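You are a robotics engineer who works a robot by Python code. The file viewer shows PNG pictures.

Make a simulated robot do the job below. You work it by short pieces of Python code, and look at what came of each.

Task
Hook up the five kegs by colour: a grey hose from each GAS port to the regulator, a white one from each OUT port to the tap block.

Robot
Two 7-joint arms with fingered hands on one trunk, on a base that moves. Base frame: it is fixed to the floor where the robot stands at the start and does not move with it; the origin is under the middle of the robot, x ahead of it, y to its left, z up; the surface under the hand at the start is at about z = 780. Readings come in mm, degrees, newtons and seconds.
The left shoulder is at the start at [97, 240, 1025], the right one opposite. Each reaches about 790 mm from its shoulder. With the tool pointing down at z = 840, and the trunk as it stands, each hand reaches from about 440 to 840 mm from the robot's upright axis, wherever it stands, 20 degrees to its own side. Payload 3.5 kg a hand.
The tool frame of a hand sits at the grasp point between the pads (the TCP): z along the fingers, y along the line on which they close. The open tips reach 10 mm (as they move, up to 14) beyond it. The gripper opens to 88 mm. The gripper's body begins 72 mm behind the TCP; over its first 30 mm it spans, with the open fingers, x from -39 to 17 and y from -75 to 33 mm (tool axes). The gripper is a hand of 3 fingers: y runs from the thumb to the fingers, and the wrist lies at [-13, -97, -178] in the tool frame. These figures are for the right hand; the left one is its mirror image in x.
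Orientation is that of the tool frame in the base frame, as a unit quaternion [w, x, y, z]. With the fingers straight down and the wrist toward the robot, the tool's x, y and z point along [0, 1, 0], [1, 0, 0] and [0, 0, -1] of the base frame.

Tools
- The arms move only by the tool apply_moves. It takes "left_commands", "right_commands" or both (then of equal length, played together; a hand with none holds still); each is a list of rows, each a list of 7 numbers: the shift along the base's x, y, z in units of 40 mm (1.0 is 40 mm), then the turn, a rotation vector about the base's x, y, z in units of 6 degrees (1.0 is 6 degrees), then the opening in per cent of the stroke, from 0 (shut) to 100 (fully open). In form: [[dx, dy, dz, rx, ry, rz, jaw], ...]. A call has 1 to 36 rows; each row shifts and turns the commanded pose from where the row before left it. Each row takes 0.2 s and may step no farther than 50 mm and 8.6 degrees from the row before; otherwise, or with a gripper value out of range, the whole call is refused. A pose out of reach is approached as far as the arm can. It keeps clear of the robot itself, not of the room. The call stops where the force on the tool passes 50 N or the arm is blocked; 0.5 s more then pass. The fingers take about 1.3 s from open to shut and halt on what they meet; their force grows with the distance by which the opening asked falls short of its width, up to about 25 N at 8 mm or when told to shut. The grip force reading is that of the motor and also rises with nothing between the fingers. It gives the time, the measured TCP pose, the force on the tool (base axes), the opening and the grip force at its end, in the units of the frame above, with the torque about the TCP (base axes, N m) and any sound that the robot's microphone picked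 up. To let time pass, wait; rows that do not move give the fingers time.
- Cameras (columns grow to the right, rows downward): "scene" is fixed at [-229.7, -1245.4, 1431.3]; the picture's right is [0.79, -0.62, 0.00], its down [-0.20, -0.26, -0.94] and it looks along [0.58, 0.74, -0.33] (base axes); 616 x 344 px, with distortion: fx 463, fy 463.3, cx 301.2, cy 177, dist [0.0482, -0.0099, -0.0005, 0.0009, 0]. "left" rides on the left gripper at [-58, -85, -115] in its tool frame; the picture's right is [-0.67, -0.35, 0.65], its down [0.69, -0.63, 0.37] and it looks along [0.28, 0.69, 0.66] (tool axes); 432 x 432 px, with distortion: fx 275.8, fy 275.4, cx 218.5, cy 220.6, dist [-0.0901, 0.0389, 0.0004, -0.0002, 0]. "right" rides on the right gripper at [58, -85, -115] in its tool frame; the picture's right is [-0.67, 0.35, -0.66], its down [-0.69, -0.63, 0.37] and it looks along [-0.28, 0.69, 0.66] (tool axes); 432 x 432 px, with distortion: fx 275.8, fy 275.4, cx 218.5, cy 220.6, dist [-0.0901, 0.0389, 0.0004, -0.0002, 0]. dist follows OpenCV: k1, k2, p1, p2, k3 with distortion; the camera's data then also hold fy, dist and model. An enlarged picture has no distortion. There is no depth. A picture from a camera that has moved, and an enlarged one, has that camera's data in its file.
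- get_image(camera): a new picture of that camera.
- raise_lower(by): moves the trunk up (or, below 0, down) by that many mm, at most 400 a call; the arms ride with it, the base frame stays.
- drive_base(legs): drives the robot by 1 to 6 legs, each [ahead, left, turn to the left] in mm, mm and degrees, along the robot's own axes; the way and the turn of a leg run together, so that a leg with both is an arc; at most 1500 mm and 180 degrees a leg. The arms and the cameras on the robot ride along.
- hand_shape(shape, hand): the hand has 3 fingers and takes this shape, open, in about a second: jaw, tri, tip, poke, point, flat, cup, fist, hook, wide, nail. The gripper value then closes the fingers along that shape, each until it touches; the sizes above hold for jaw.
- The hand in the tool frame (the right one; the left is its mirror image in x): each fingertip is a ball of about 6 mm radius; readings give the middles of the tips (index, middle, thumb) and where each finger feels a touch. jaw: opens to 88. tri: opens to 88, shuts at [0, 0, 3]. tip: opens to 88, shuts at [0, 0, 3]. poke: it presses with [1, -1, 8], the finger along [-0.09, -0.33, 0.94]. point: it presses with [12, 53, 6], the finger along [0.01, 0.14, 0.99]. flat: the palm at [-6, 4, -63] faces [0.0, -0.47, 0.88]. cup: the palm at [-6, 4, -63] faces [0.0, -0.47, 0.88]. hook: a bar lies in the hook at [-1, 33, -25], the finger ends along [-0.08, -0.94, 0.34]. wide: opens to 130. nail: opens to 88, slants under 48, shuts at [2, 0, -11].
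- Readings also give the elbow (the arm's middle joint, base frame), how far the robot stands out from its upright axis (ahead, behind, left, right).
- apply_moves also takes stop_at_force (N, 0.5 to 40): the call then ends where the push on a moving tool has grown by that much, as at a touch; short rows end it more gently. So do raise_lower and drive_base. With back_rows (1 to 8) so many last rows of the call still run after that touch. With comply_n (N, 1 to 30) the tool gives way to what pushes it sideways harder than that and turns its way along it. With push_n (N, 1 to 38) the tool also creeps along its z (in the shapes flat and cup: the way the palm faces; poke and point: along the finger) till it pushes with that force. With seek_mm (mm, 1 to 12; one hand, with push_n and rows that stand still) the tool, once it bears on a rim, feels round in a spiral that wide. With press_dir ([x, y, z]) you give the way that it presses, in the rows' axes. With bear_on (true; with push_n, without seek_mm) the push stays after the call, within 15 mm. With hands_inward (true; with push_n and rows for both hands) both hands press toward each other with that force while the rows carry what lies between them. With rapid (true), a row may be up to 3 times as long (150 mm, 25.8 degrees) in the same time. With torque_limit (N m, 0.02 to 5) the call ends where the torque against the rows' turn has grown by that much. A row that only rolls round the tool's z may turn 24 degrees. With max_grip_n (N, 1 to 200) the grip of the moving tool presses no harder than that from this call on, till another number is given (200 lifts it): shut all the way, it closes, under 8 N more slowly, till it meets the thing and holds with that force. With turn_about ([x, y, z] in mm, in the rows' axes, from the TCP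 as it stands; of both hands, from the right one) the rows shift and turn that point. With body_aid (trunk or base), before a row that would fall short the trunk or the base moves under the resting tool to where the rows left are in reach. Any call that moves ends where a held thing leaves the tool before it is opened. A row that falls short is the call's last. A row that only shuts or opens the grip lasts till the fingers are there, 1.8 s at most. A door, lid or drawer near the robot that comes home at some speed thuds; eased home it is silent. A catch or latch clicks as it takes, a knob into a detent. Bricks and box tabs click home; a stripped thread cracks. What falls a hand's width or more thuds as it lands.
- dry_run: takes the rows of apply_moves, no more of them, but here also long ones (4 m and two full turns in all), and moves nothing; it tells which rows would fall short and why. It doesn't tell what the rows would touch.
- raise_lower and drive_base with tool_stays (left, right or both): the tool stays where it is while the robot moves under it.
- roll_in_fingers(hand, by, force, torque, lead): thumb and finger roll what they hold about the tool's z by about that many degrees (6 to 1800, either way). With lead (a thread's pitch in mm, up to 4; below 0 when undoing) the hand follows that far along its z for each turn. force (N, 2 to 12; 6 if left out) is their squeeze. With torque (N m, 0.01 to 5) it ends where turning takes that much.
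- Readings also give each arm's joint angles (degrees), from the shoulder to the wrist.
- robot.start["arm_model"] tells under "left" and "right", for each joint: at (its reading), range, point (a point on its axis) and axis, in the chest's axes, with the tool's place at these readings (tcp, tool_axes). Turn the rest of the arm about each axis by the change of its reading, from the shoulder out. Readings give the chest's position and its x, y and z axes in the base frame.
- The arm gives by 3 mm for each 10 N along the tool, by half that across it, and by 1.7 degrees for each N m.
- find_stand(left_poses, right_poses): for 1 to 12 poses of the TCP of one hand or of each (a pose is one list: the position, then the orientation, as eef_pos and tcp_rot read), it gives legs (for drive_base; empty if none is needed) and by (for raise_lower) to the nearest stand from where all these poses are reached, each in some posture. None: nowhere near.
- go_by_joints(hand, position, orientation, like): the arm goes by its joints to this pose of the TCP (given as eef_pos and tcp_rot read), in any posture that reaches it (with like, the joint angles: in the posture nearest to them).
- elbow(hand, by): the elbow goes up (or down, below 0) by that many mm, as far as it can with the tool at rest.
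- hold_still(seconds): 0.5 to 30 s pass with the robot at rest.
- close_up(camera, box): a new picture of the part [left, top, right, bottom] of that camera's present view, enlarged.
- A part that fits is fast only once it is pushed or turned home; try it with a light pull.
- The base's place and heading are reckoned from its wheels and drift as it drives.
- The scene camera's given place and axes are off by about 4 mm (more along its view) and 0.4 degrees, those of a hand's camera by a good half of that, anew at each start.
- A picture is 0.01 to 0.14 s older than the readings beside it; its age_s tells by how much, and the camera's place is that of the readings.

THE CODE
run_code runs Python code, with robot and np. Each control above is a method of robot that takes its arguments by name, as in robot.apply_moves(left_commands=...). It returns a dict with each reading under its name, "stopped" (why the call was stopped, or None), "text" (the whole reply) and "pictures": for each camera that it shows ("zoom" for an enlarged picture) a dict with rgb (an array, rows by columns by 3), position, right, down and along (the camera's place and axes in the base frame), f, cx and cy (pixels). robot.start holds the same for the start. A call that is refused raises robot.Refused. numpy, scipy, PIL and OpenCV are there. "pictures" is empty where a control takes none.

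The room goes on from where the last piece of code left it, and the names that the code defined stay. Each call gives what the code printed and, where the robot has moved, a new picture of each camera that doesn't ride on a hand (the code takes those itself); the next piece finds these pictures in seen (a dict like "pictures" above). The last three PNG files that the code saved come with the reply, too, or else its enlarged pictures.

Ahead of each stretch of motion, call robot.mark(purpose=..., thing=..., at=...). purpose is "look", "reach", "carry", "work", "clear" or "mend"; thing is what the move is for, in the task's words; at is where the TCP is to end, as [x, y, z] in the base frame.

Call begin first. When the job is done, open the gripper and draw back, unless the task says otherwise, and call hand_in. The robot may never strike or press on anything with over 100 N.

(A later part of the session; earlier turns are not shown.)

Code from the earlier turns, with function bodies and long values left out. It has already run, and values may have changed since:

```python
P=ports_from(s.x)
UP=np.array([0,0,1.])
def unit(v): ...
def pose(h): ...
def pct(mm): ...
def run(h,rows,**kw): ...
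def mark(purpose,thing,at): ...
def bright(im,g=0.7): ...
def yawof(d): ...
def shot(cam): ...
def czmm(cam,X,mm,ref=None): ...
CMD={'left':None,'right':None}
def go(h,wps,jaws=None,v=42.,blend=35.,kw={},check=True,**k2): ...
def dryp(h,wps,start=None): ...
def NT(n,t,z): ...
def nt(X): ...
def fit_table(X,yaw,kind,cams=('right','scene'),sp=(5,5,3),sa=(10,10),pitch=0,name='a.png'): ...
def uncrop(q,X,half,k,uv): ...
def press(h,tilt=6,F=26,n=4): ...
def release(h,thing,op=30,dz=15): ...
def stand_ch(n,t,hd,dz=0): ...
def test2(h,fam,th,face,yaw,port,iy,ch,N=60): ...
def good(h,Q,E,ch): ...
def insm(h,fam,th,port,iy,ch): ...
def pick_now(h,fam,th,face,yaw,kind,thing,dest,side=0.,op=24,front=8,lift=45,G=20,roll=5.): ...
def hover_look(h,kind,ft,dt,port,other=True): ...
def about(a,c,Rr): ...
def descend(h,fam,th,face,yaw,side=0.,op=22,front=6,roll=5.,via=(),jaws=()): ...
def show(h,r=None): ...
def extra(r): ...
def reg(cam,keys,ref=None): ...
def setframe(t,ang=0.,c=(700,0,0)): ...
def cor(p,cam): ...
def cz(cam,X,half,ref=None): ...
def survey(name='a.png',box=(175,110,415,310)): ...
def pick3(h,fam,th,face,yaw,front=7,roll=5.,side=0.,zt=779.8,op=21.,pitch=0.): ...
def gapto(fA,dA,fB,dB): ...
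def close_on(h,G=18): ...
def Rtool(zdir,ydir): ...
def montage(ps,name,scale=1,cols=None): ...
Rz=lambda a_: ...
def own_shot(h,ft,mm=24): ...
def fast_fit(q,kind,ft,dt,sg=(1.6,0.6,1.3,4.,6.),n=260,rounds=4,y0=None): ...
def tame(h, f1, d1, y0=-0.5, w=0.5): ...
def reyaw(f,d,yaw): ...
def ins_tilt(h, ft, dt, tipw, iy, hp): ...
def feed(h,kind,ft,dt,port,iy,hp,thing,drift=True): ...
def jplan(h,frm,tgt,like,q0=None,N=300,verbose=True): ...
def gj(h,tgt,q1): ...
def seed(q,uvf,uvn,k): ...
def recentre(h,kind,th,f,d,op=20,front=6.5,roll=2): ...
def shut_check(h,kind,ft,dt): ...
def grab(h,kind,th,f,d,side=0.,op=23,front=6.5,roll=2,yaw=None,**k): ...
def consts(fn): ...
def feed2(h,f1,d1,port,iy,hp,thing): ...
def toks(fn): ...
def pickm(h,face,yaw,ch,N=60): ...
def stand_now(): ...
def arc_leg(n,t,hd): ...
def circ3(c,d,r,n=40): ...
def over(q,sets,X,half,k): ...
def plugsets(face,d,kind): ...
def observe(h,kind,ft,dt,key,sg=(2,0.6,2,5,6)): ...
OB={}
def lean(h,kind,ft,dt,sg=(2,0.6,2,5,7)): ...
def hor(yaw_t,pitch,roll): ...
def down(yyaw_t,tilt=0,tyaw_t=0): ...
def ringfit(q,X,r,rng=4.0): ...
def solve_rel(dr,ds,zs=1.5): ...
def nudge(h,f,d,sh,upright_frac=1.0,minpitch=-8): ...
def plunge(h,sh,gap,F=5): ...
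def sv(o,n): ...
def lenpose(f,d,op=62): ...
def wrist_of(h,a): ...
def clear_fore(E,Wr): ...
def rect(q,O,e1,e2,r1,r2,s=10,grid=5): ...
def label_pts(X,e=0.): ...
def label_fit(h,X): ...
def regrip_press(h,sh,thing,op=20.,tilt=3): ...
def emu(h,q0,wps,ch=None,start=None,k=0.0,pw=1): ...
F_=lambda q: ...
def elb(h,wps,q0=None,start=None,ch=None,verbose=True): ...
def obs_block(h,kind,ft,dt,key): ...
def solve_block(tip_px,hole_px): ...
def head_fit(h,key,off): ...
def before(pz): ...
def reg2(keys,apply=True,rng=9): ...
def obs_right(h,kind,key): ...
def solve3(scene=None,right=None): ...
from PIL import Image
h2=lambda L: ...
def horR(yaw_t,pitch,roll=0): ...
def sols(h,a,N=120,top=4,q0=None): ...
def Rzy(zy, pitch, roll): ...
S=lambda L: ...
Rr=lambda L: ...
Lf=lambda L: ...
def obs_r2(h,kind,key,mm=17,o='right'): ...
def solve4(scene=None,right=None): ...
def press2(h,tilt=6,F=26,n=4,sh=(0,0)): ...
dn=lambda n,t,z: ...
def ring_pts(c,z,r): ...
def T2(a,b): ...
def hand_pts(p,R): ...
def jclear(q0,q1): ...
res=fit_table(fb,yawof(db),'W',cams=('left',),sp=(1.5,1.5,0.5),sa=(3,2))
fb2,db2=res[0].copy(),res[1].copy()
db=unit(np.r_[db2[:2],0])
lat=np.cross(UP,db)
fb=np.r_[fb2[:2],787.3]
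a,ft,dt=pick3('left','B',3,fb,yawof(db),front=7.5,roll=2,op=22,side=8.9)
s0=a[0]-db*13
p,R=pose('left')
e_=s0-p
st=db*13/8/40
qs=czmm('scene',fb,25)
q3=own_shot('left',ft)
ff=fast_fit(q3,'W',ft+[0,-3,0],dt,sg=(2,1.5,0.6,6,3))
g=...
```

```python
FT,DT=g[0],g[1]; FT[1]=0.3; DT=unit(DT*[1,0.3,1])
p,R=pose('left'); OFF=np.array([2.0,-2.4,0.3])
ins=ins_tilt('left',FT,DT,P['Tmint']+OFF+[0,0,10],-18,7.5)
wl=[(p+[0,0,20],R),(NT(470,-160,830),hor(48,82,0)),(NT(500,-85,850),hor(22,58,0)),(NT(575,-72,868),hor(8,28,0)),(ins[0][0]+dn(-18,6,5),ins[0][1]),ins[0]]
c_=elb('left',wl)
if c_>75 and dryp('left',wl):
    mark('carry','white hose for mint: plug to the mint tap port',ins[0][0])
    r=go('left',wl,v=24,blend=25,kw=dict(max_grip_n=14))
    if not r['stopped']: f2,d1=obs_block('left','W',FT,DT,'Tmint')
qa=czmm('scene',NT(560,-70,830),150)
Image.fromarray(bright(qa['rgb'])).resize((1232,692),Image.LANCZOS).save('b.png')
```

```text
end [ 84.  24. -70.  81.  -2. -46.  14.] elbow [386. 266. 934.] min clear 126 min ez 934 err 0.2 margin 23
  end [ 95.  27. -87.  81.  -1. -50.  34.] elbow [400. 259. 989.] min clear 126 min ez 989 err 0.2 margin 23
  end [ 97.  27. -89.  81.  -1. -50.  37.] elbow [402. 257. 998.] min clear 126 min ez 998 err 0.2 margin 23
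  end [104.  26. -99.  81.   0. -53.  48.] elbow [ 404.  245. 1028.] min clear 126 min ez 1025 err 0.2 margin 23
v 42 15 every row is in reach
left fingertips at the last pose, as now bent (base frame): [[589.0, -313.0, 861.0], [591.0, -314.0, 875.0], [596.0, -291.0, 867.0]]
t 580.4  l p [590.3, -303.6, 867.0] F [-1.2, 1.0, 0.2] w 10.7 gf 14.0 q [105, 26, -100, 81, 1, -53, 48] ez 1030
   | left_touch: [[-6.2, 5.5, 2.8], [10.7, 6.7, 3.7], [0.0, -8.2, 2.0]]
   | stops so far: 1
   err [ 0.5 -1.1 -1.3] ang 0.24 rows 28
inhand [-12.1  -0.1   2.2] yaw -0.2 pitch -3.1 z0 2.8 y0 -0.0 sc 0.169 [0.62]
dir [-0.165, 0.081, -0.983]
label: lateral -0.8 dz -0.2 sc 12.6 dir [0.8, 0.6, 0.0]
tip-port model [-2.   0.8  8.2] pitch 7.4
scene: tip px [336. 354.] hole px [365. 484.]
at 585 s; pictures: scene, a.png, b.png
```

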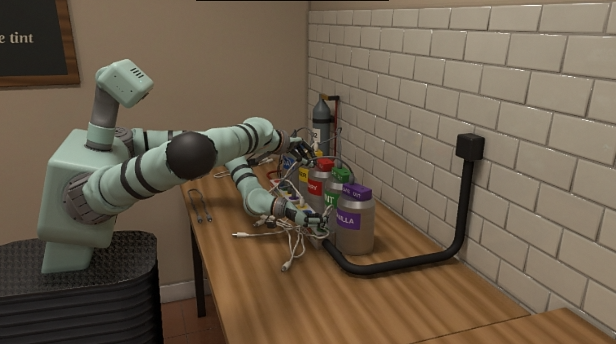

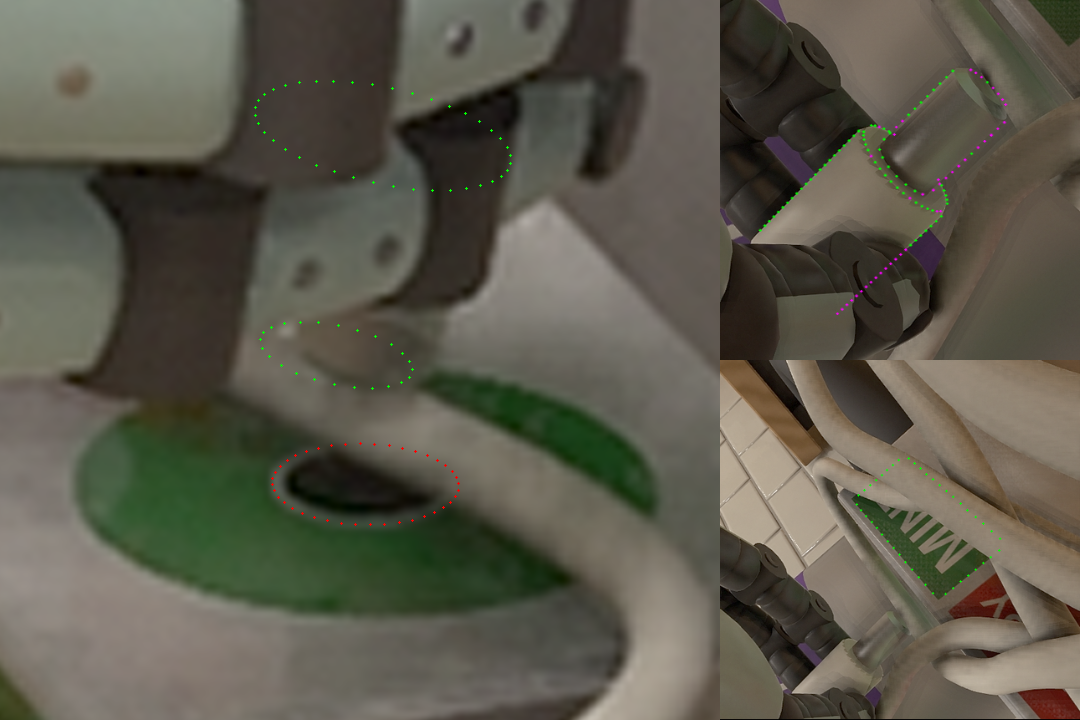

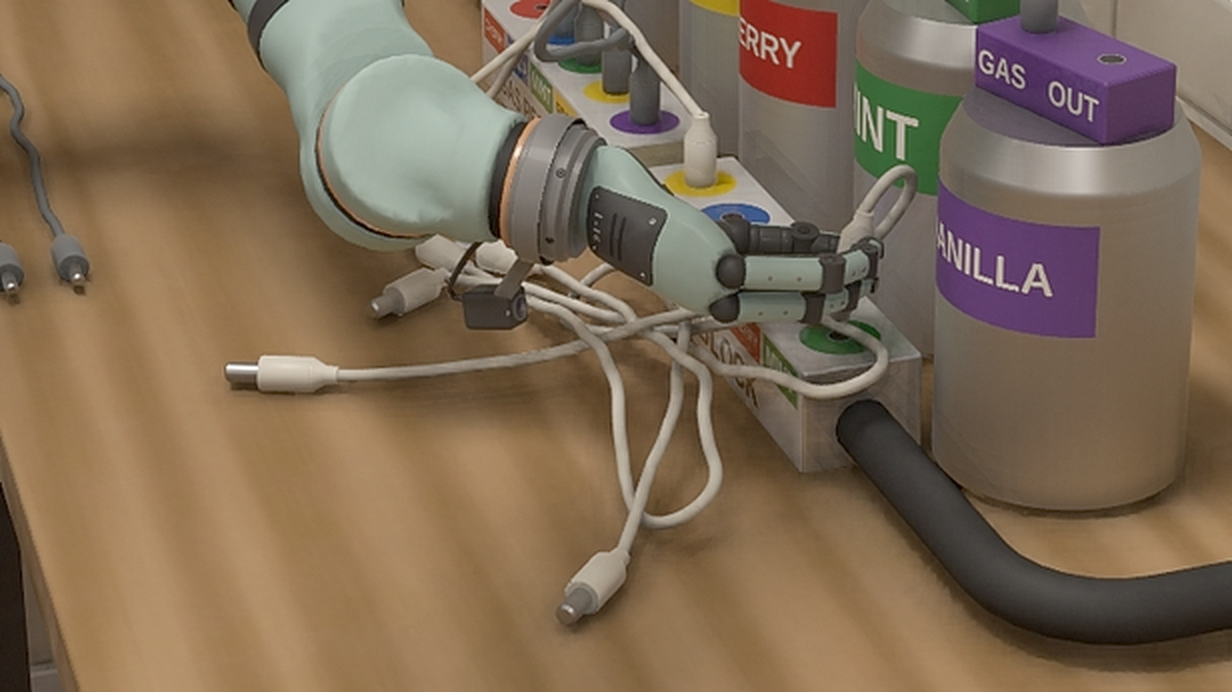

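```python
qa=czmm('scene',NT(600,-70,830),75); ql=shot('left'); qb=shot('right')
Image.fromarray(bright(qa['rgb'])).resize((1540,865),Image.LANCZOS).save('a.png')
montage([bright(ql['rgb'],0.55),bright(qb['rgb'])],'b.png',2)
```

```text
at 588 s; pictures: a.png, b.png
```

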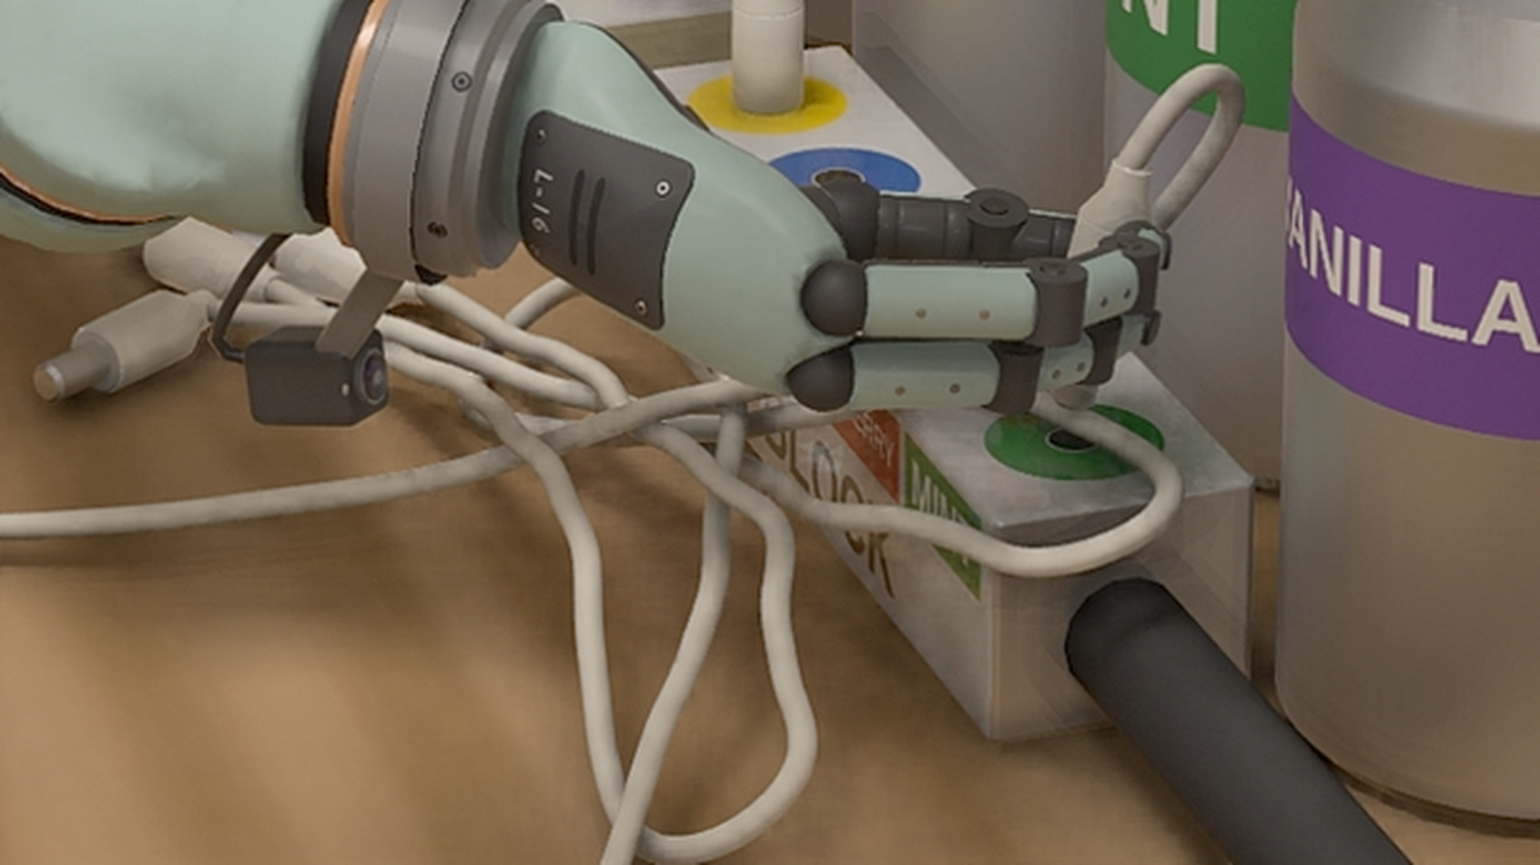

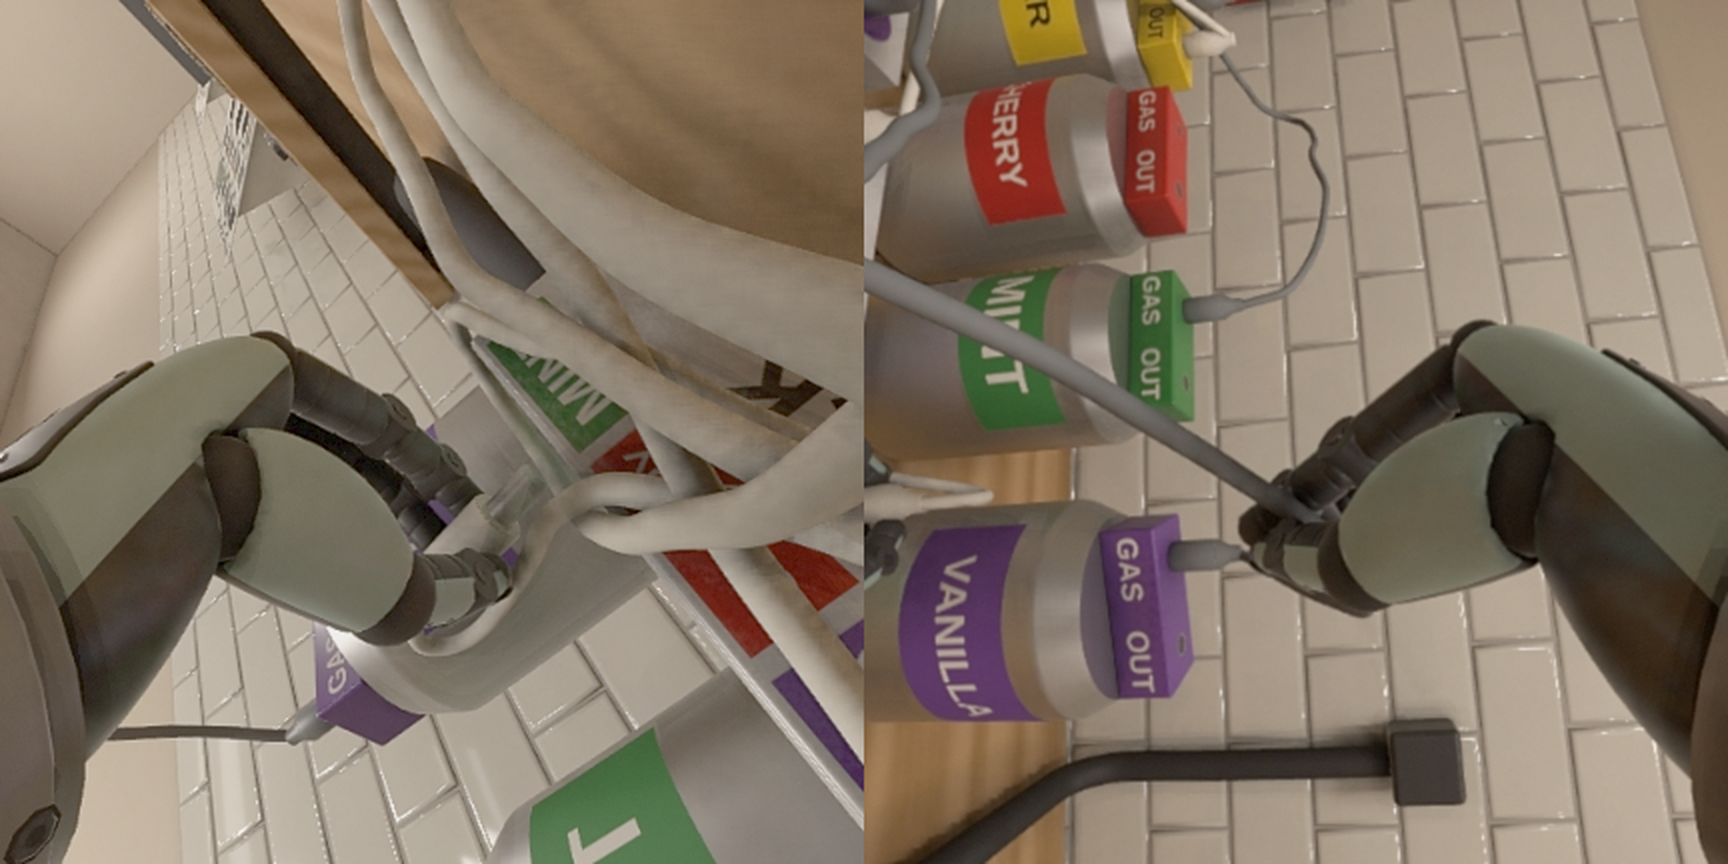

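```python
wl=[(NT(612,-105,882),hor(0,16,0)),(NT(575,-170,878),hor(3,28,10)),(NT(580,-235,872),hor(3,30,25))]
c_=elb('left',wl)
print([nt(wrist_of('left',w)).round() for w in wl])
if c_>75 and dryp('left',wl):
    mark('mend','white hose for mint: draw the bundle off the tap block',wl[-1][0])
    r=go('left',wl,v=20,blend=25,kw=dict(max_grip_n=14))
qa=czmm('scene',NT(560,-150,830),150); ql=shot('left')
Image.fromarray(bright(qa['rgb'])).resize((1232,692),Image.LANCZOS).save('a.png')
Image.fromarray(bright(ql['rgb'],0.55)).resize((864,864),Image.LANCZOS).save('b.png')
```

```text
end [114.   2. -86.  53.  70. -51. -17.] elbow [ 363.  112. 1050.] min clear 141 min ez 1035 err 0.0 margin 25
  end [121.   1. -98.  53.  77. -43. -13.] elbow [ 355.  103. 1079.] min clear 141 min ez 1039 err 0.0 margin 24
  end [121.   1. -98.  53.  77. -43. -13.] elbow [ 356.  103. 1078.] min clear 141 min ez 1039 err 0.0 margin 24
  end [ 124.    1. -105.   53.   81.  -39.  -12.] elbow [ 350.   97. 1092.] min clear 141 min ez 1040 err 0.0 margin 24
[array([444.,  -8., 944.]), array([427., -84., 988.]), array([ 448., -159., 1007.])]
v 42 5 every row is in reach
left fingertips at the last pose, as now bent (base frame): [[472.0, -413.0, 860.0], [477.0, -422.0, 873.0], [483.0, -398.0, 874.0]]
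t 595.5  l p [476.9, -407.0, 869.9] F [0.1, 0.6, -0.1] w 10.8 gf 14.0 q [114, 2, -86, 54, 69, -52, -17] ez 1052
   | left_touch: [[-5.9, 6.1, 3.4], [9.7, 5.7, 3.0], [-1.0, -8.1, 2.0]]
   | stops so far: 1
   err [ 2.1  0.7 -2.1] ang 0.27 rows 13
at 596 s; pictures: scene, a.png, b.png
```

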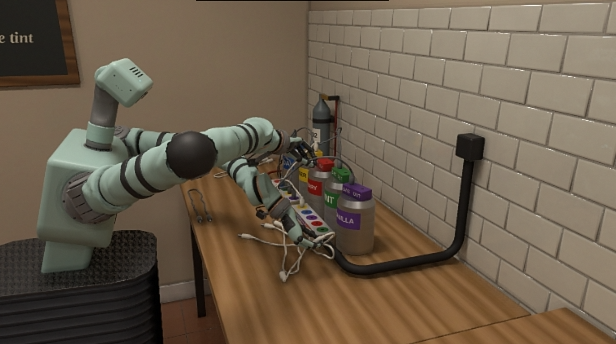

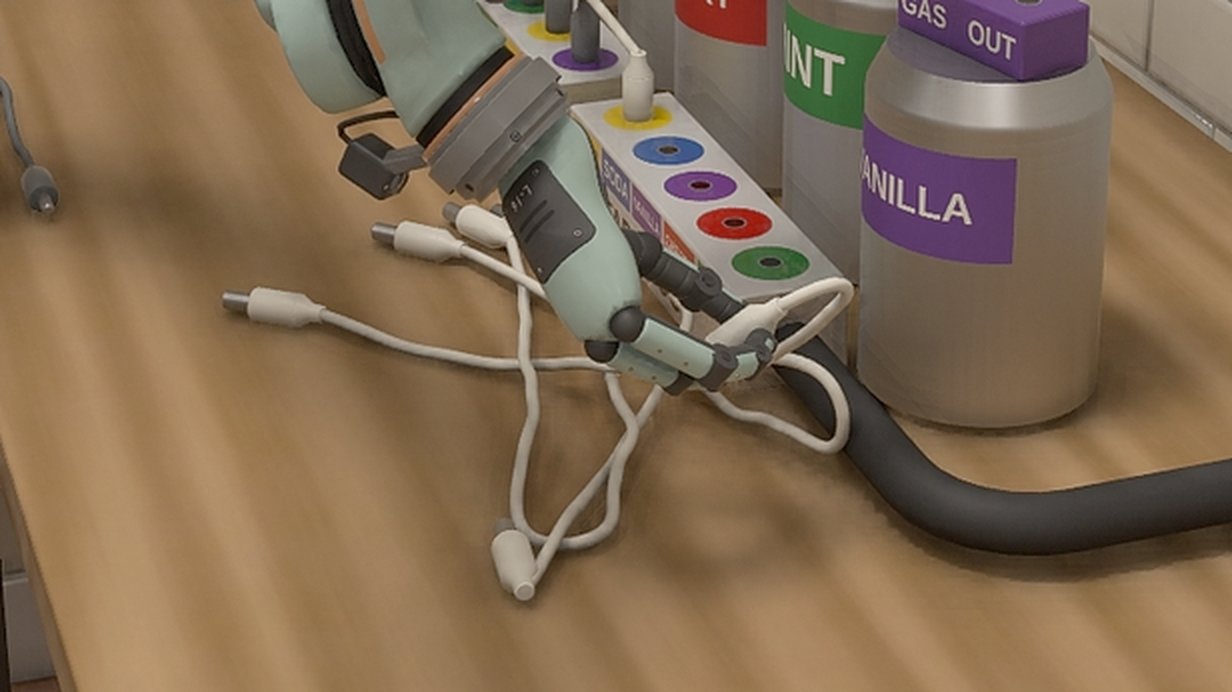

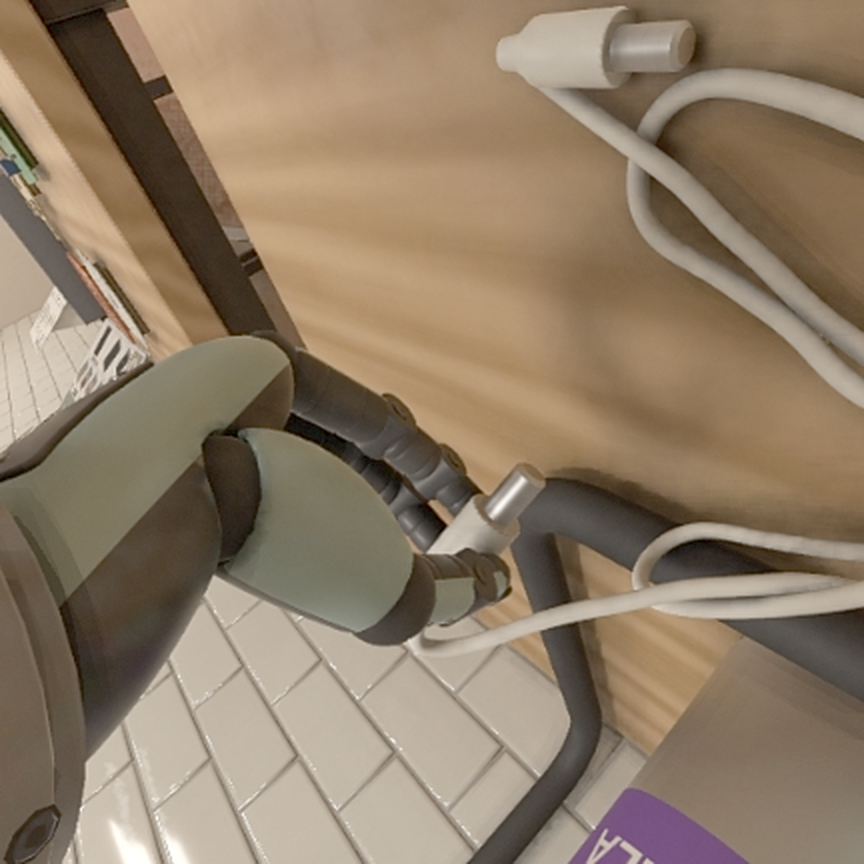

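```python
wl=[(NT(525,-200,868),hor(5,42,22)),(NT(508,-85,870),hor(0,45,22)),(NT(520,25,876),hor(-10,40,25)),(NT(580,0,882),hor(-10,24,22))]
c_=elb('left',wl)
print([nt(wrist_of('left',w)).round() for w in wl])
if c_>75 and dryp('left',wl):
    mark('carry','white hose for mint: plug to the mint tap port',wl[-1][0])
    r=go('left',wl,v=24,blend=35,kw=dict(max_grip_n=14))
qa=czmm('scene',NT(560,-80,830),150); ql=shot('left')
Image.fromarray(bright(qa['rgb'])).resize((1232,692),Image.LANCZOS).save('a.png')
Image.fromarray(bright(ql['rgb'],0.55)).resize((864,864),Image.LANCZOS).save('b.png')
```

```text
end [ 82.  48. -61. 108.  59. -54. -37.] elbow [375. 384. 978.] min clear 198 min ez 978 err 0.2 margin 27
  end [ 90.  51. -71. 109.  56. -47. -30.] elbow [ 380.  386. 1015.] min clear 219 min ez 1015 err 0.0 margin 27
  end [ 90.  51. -71. 109.  56. -47. -30.] elbow [ 380.  386. 1015.] min clear 219 min ez 1015 err 0.0 margin 27
  end [ 95.  52. -78. 109.  53. -43. -25.] elbow [ 382.  384. 1038.] min clear 219 min ez 1038 err 0.0 margin 27
[array([ 418., -124., 1023.]), array([ 416.,    0., 1030.]), array([ 433.,  124., 1031.]), array([454., 109., 999.])]
v 42 9 left hand would fall short: row 2 (row 2: the arm would meet the other arm; short by 39.0 mm and 5.0 degrees; another posture of the arm reaches the last pose; with body_aid the robot looks for a place from which the rows are in reach)
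left fingertips at the last pose, as now bent (base frame): [[546.0, -190.0, 871.0], [549.0, -199.0, 884.0], [559.0, -177.0, 884.0]]
at 600 s; pictures: scene, a.png, b.png
```

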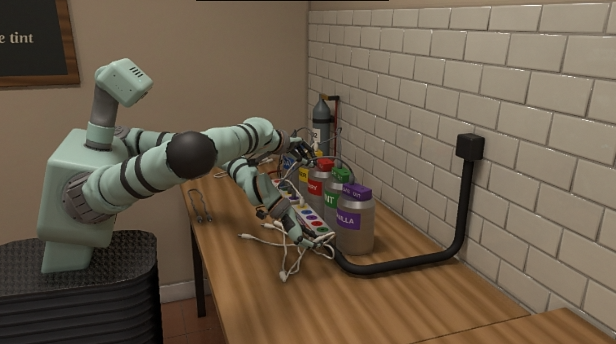

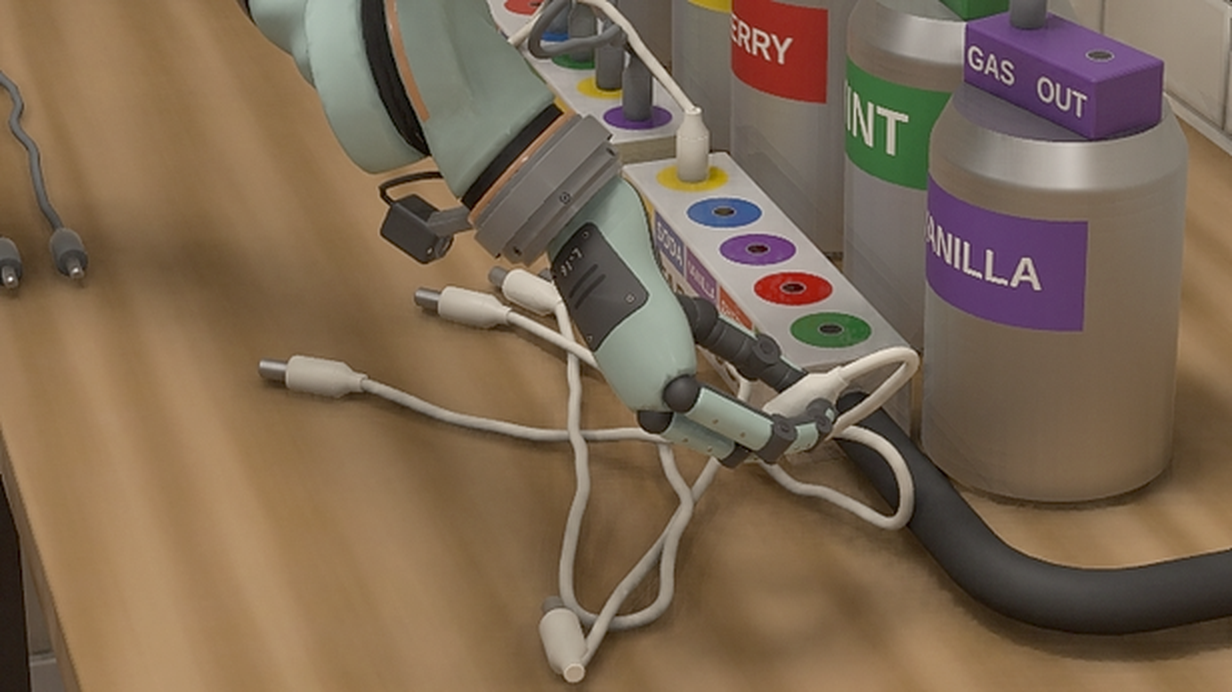

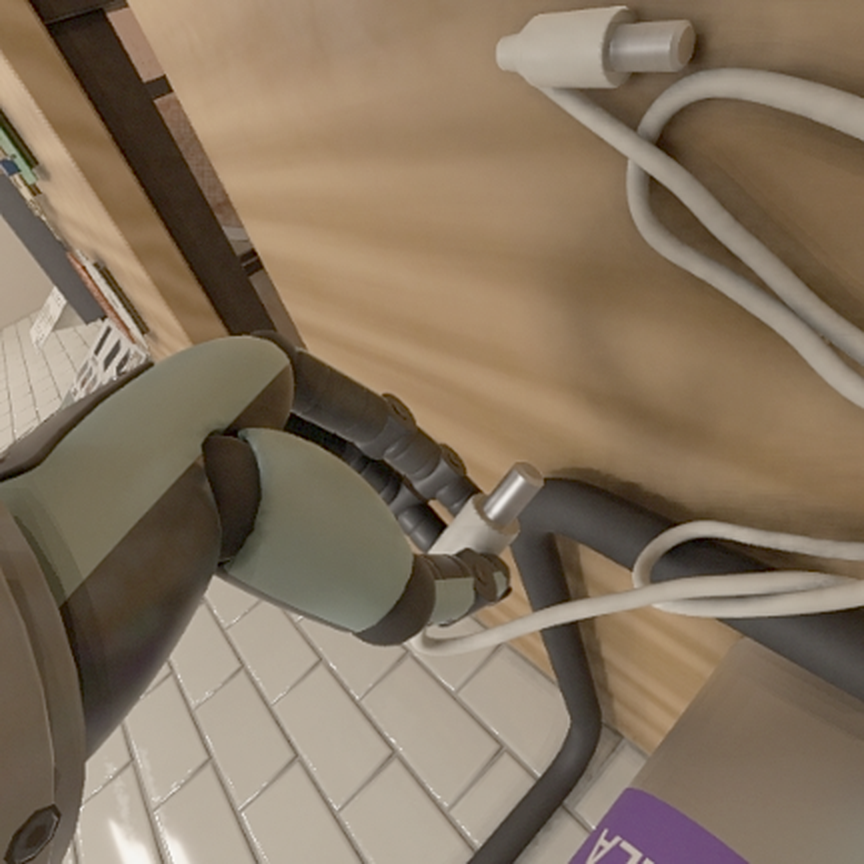

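```python
wl=[(NT(545,-215,858),hor(5,28,12)),(NT(520,-110,856),hor(0,30,10)),(NT(525,25,870),hor(-10,36,22)),(NT(580,0,882),hor(-10,24,22))]
c_=elb('left',wl)
print([nt(wrist_of('left',w)).round() for w in wl])
if c_>75 and dryp('left',wl):
    mark('carry','white hose for mint: plug to the mint tap port',wl[-1][0])
    r=go('left',wl,v=24,blend=35,kw=dict(max_grip_n=14))
qa=czmm('scene',NT(560,-80,830),150); ql=shot('left')
Image.fromarray(bright(qa['rgb'])).resize((1232,692),Image.LANCZOS).save('a.png')
Image.fromarray(bright(ql['rgb'],0.55)).resize((864,864),Image.LANCZOS).save('b.png')
```

```text
end [ 88.  50. -69. 109.  57. -48. -31.] elbow [ 379.  386. 1009.] min clear 191 min ez 979 err 0.0 margin 26
  end [100.  53. -85. 109.  50. -39. -20.] elbow [ 384.  380. 1062.] min clear 191 min ez 1017 err 0.0 margin 26
  end [101.  53. -85. 109.  50. -39. -19.] elbow [ 384.  379. 1064.] min clear 191 min ez 1020 err 0.0 margin 26
  end [107.  53. -94. 109.  44. -34. -11.] elbow [ 384.  372. 1090.] min clear 191 min ez 1033 err 0.0 margin 26
[array([ 396., -136.,  971.]), array([381., -17., 971.]), array([ 426.,  129., 1014.]), array([454., 109., 999.])]
v 42 9 every row is in reach
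left fingertips at the last pose, as now bent (base frame): [[546.0, -190.0, 871.0], [549.0, -199.0, 884.0], [559.0, -176.0, 883.0]]
t 608.4  l p [551.8, -184.1, 880.5] F [-0.5, -0.4, -0.6] w 10.7 gf 14.3 q [109, 53, -95, 110, 44, -34, -10] ez 1100
   | left_touch: [[-5.9, 5.5, 3.0], [10.2, 6.9, 3.2], [-0.5, -8.7, 2.3]]
   | stops so far: 1
   err [ 2.1  0.9 -1.5] ang 0.21 rows 17
at 608 s; pictures: scene, a.png, b.png
```

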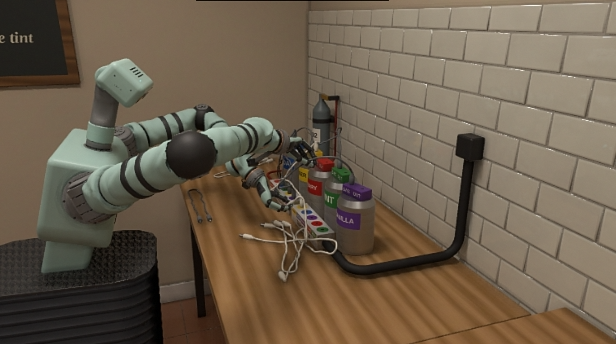

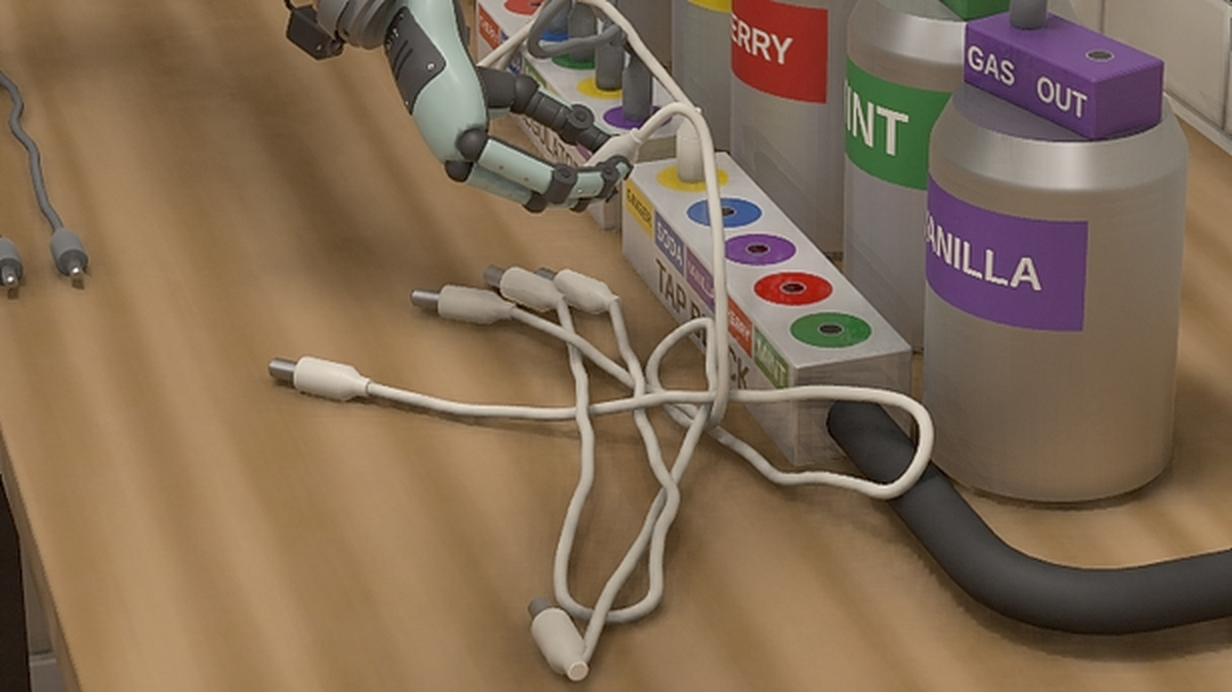

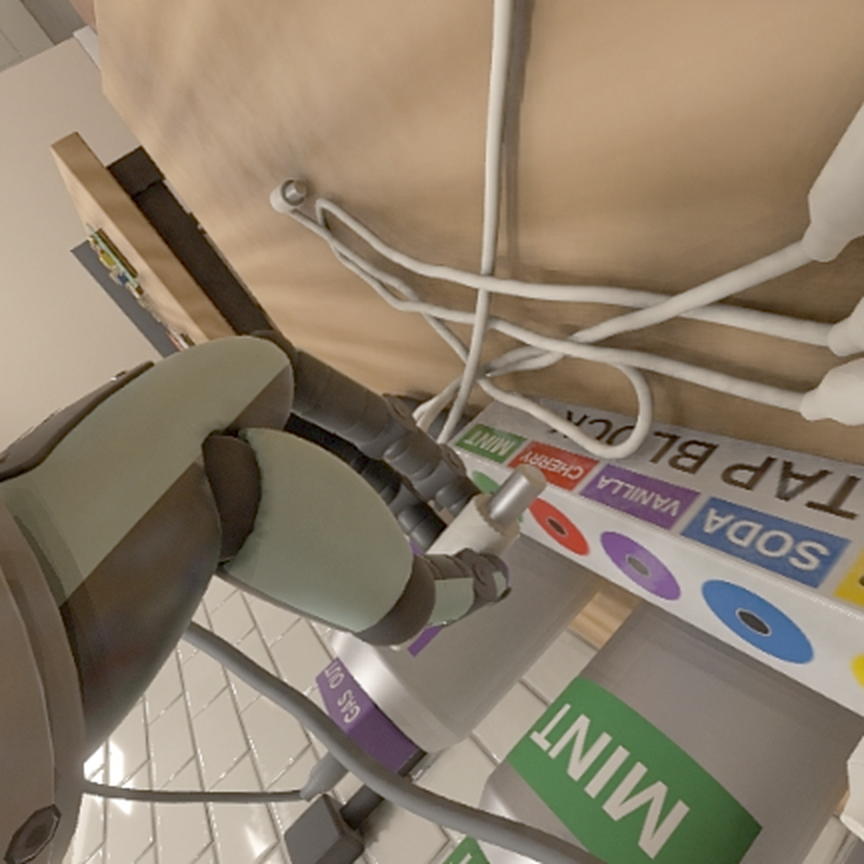

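```python
q3=own_shot('left',FT); ff=fast_fit(q3,'W',f2,d1); FT,DT=ff[0].copy(),ff[1].copy(); FT=tame('left',FT,DT); DT=unit(DT*[1,0.5,1])
ins=ins_tilt('left',FT,DT,P['Tmint']+OFF+[0,0,9],-18,5)
wl=[(NT(632,-45,880),hor(-3,12,10)),(ins[0][0]+dn(-3,14,5),ins[0][1]),ins[0]]
c_=elb('left',wl)
if c_>75 and dryp('left',wl):
    mark('carry','white hose for mint: plug to the mint tap port',ins[0][0])
    r=go('left',wl,v=20,blend=20,kw=dict(max_grip_n=14))
    if not r['stopped']: f2,d1=obs_block('left','W',FT,DT,'Tmint')
qa=czmm('scene',NT(560,-70,830),150)
Image.fromarray(bright(qa['rgb'])).resize((1232,692),Image.LANCZOS).save('b.png')
```

```text
inhand [-12.9   0.6   0.8] yaw -0.4 pitch -8.8 z0 2.8 y0 0.7 sc 0.213 [0.67]
  end [ 75.  20. -61.  78. -16. -41.   8.] elbow [368. 261. 893.] min clear 105 min ez 893 err 0.2 margin 36
  end [ 79.  22. -67.  79. -16. -44.  15.] elbow [377. 263. 910.] min clear 105 min ez 910 err 0.2 margin 36
  end [ 79.  22. -67.  79. -16. -44.  16.] elbow [378. 264. 912.] min clear 105 min ez 912 err 0.2 margin 36
  end [ 81.  23. -70.  79. -16. -45.  19.] elbow [381. 264. 919.] min clear 105 min ez 919 err 0.1 margin 36
v 42 5 every row is in reach
left fingertips at the last pose, as now bent (base frame): [[594.0, -314.0, 861.0], [594.0, -314.0, 877.0], [599.0, -292.0, 867.0]]
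t 611.9  l p [592.8, -301.9, 867.3] F [-0.9, 0.2, 0.0] w 11.1 gf 14.0 q [82, 23, -70, 79, -14, -46, 19] ez 923
   | left_touch: [[-4.9, 7.2, 3.7], [9.0, 6.7, 2.3], [0.3, -8.4, 2.6]]
   | stops so far: 1
   err [-0.2  1.6 -1.4] ang 0.58 rows 13
inhand [-12.5   2.2   1.6] yaw 2.3 pitch -11.2 z0 4.1 y0 1.7 sc 0.193 [0.7]
dir [-0.214, 0.034, -0.976]
label: lateral -1.4 dz -0.2 sc 22.6 dir [0.82, 0.57, 0.0]
tip-port model [-1.1  0.4  7.9] pitch 1.1
scene: tip px [351. 358.] hole px [365. 484.]
at 612 s; pictures: scene, a.png, b.png
```

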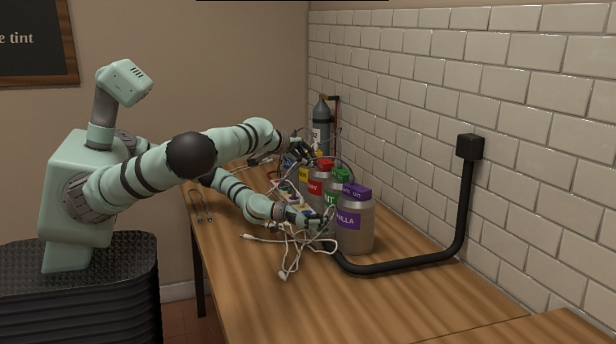

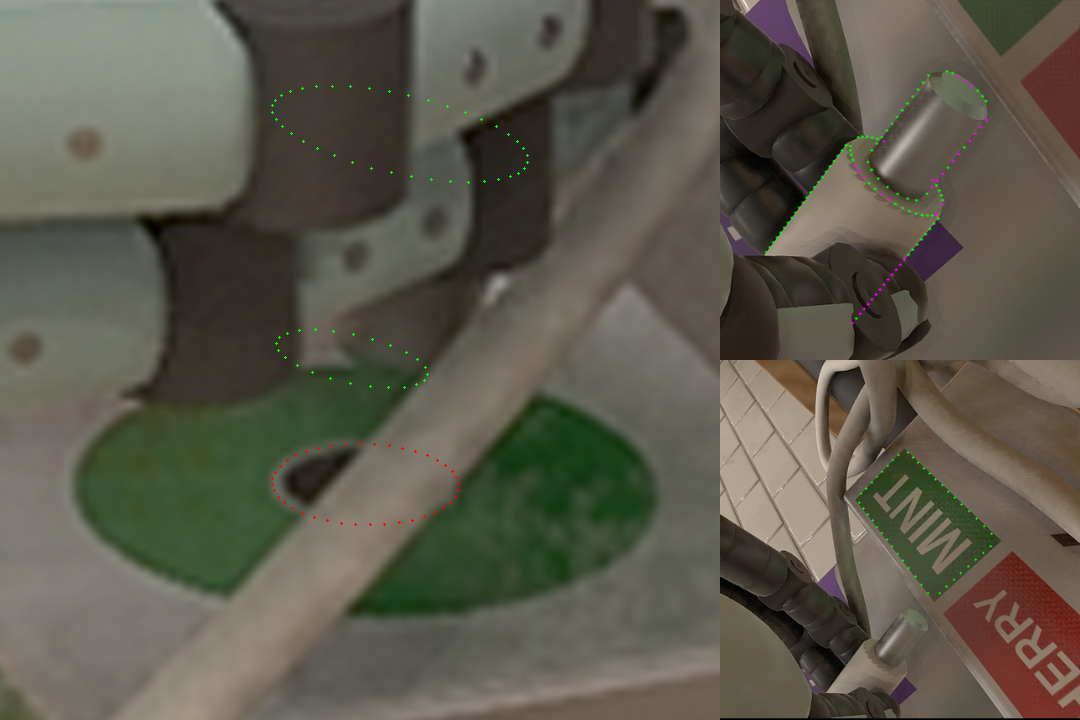

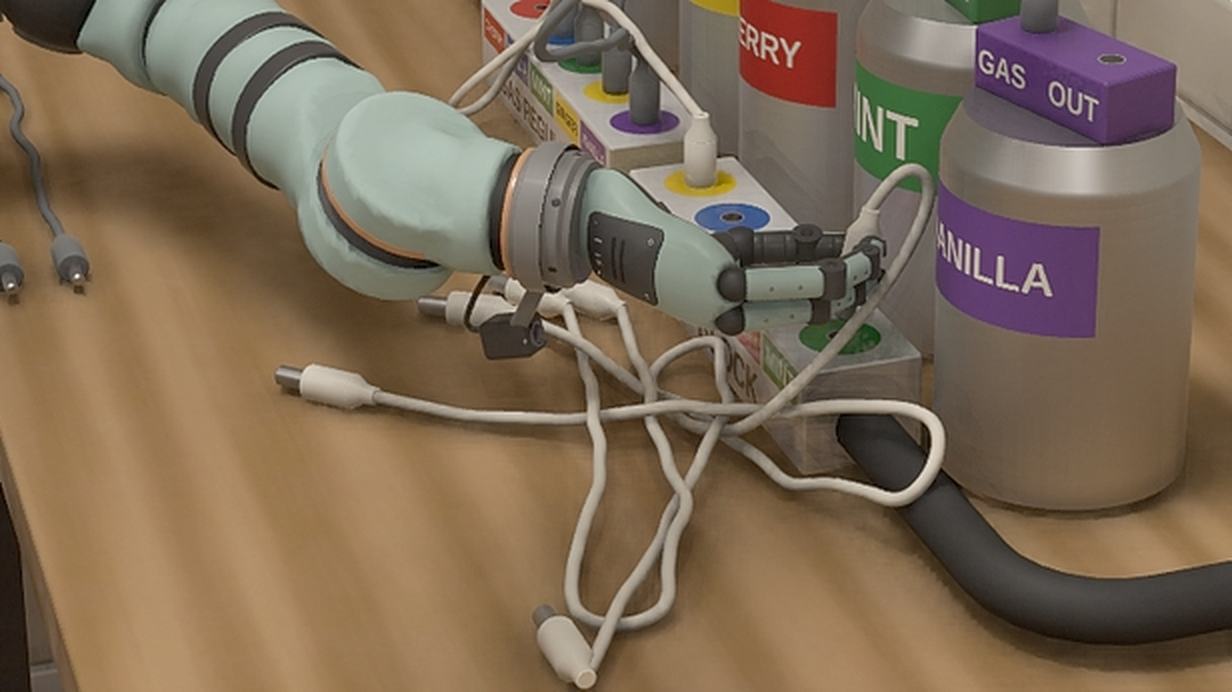

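```python
X=P['Tmint']
ims=[]
for i in range(4):
    qs=czmm('scene',X+[0,0,8],12); ims.append(qs['rgb'].astype(float))
q=dict(qs); q['rgb']=np.mean(ims,0).astype(np.uint8)
im=over(q,[],X+[0,0,8],45,8)
Image.fromarray(np.asarray(im).astype(np.uint8)).save('a.png')
ql=czmm('left',X+[0,0,12],30)
Image.fromarray(bright(ql['rgb'],0.55)).resize((864,864),Image.LANCZOS).save('b.png')
print(OB['Js'],OB['u'])
```

```text
[[ 12.3 -10.5   0.3]
 [ -4.3  -5.6 -14.7]] [0.8 0.6 0. ]
at 612 s; pictures: a.png, b.png
```

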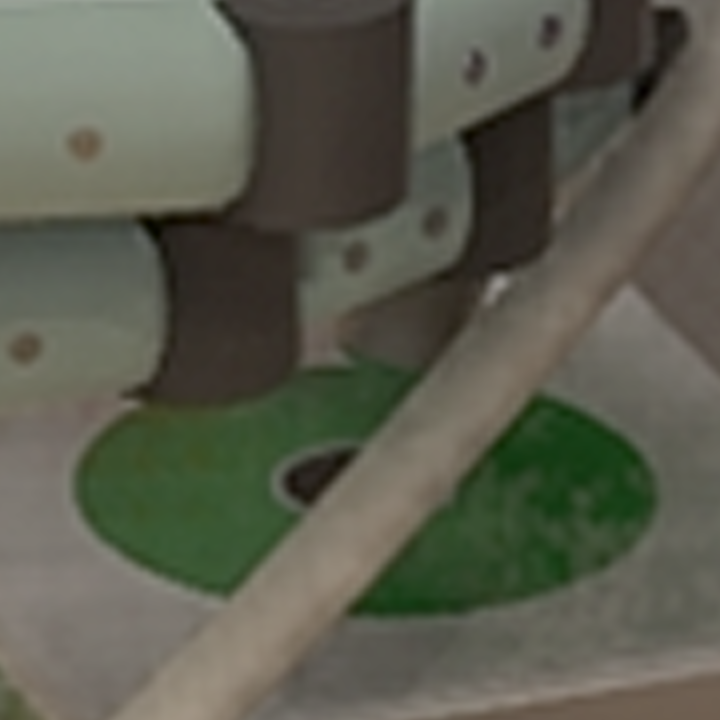

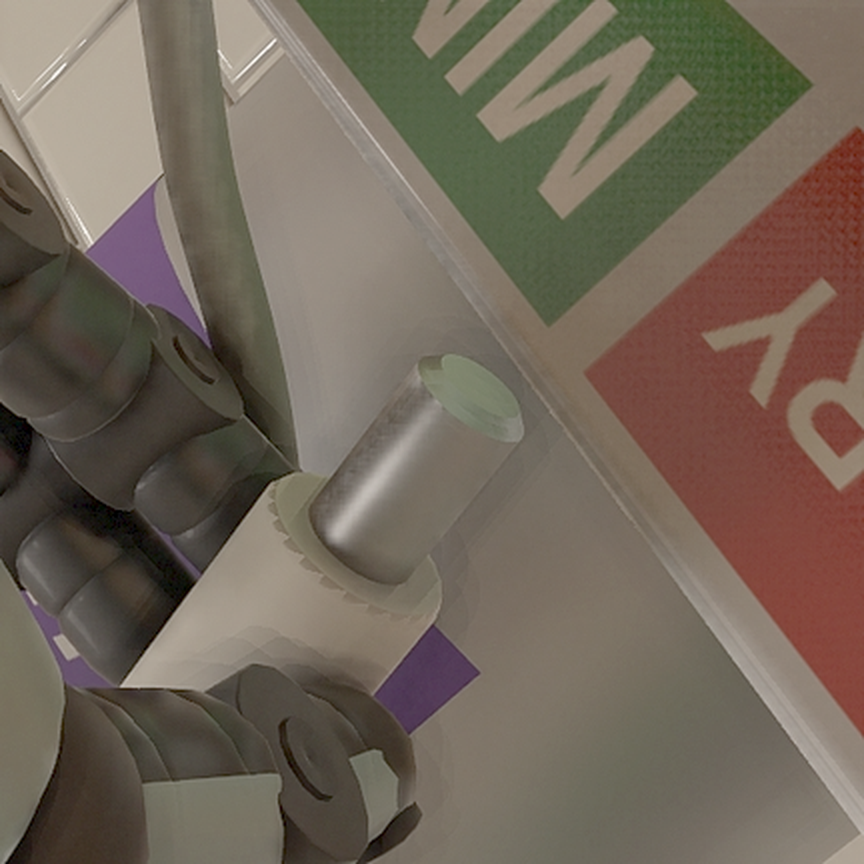

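```python
x,e=solve3(scene=((412,347),(366,485)))
mark('work','white hose for mint: plug into the mint tap port',pose('left')[0]+[0,0,-22])
nudge('left',f2,d1,[-e[0],-e[1],3.6-e[2]],upright_frac=0.0); OFF=OFF-x; print('OFF',OFF)
f2,d1=obs_block('left','W',f2,d1,'Tmint')
```

```text
resid [ 3.1 -1.9  0.5] fit err [ 0.1  0.3 -0.   0.2] tip-hole [ 2.  -1.5  8.3]
t 612.5  l p [593.3, -301.2, 862.6] F [0.1, 0.1, -0.1] w 11.1 gf 13.7 q [81, 23, -70, 79, -15, -46, 19] ez 917
   | left_touch: [[-4.1, 6.9, 2.7], [9.3, 7.5, 3.1], [0.1, -7.7, 2.3]]
   | stops so far: 1
OFF [-1.1 -0.5 -0.2]
inhand [-12.8   0.5   0.2] yaw 1.6 pitch -11.9 z0 2.9 y0 0.2 sc 0.189 [0.66]
dir [-0.221, 0.05, -0.974]
label: lateral 1.8 dz -1.8 sc 28.8 dir [0.83, 0.55, 0.0]
tip-port model [2.3 0.4 3.8] pitch 1.1
scene: tip px [394. 403.] hole px [365. 484.]
at 613 s; pictures: scene, a.png
```

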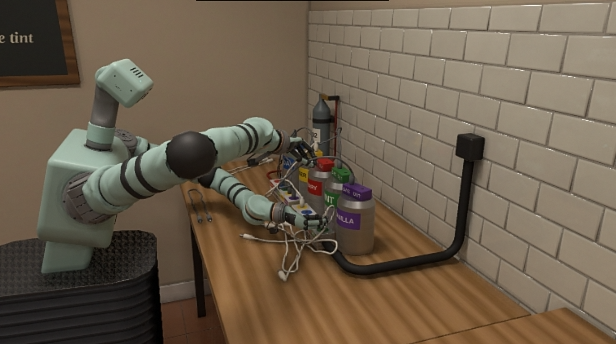

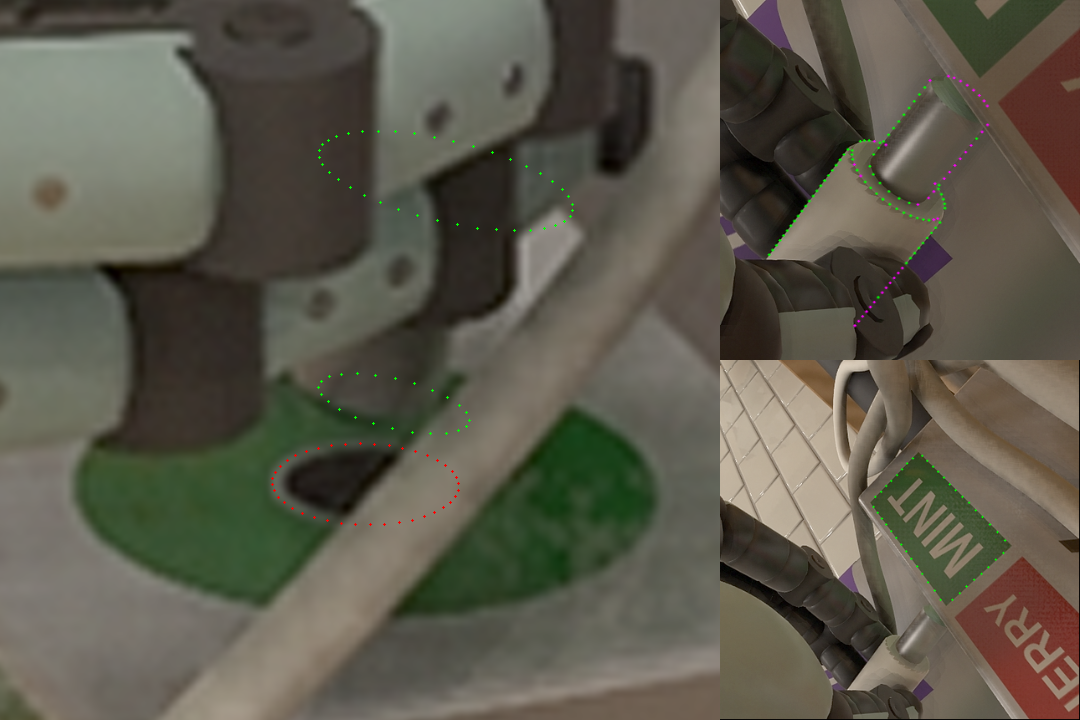

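```python
x,e=solve3(scene=((361,393),(366,485)))
```

```text
resid [-2.5  0.3  1.5] fit err [-0.1 -0.3  0.  -0.2] tip-hole [-0.1  0.7  5.4]
at 613 s; pictures: none, as the robot has not moved
```

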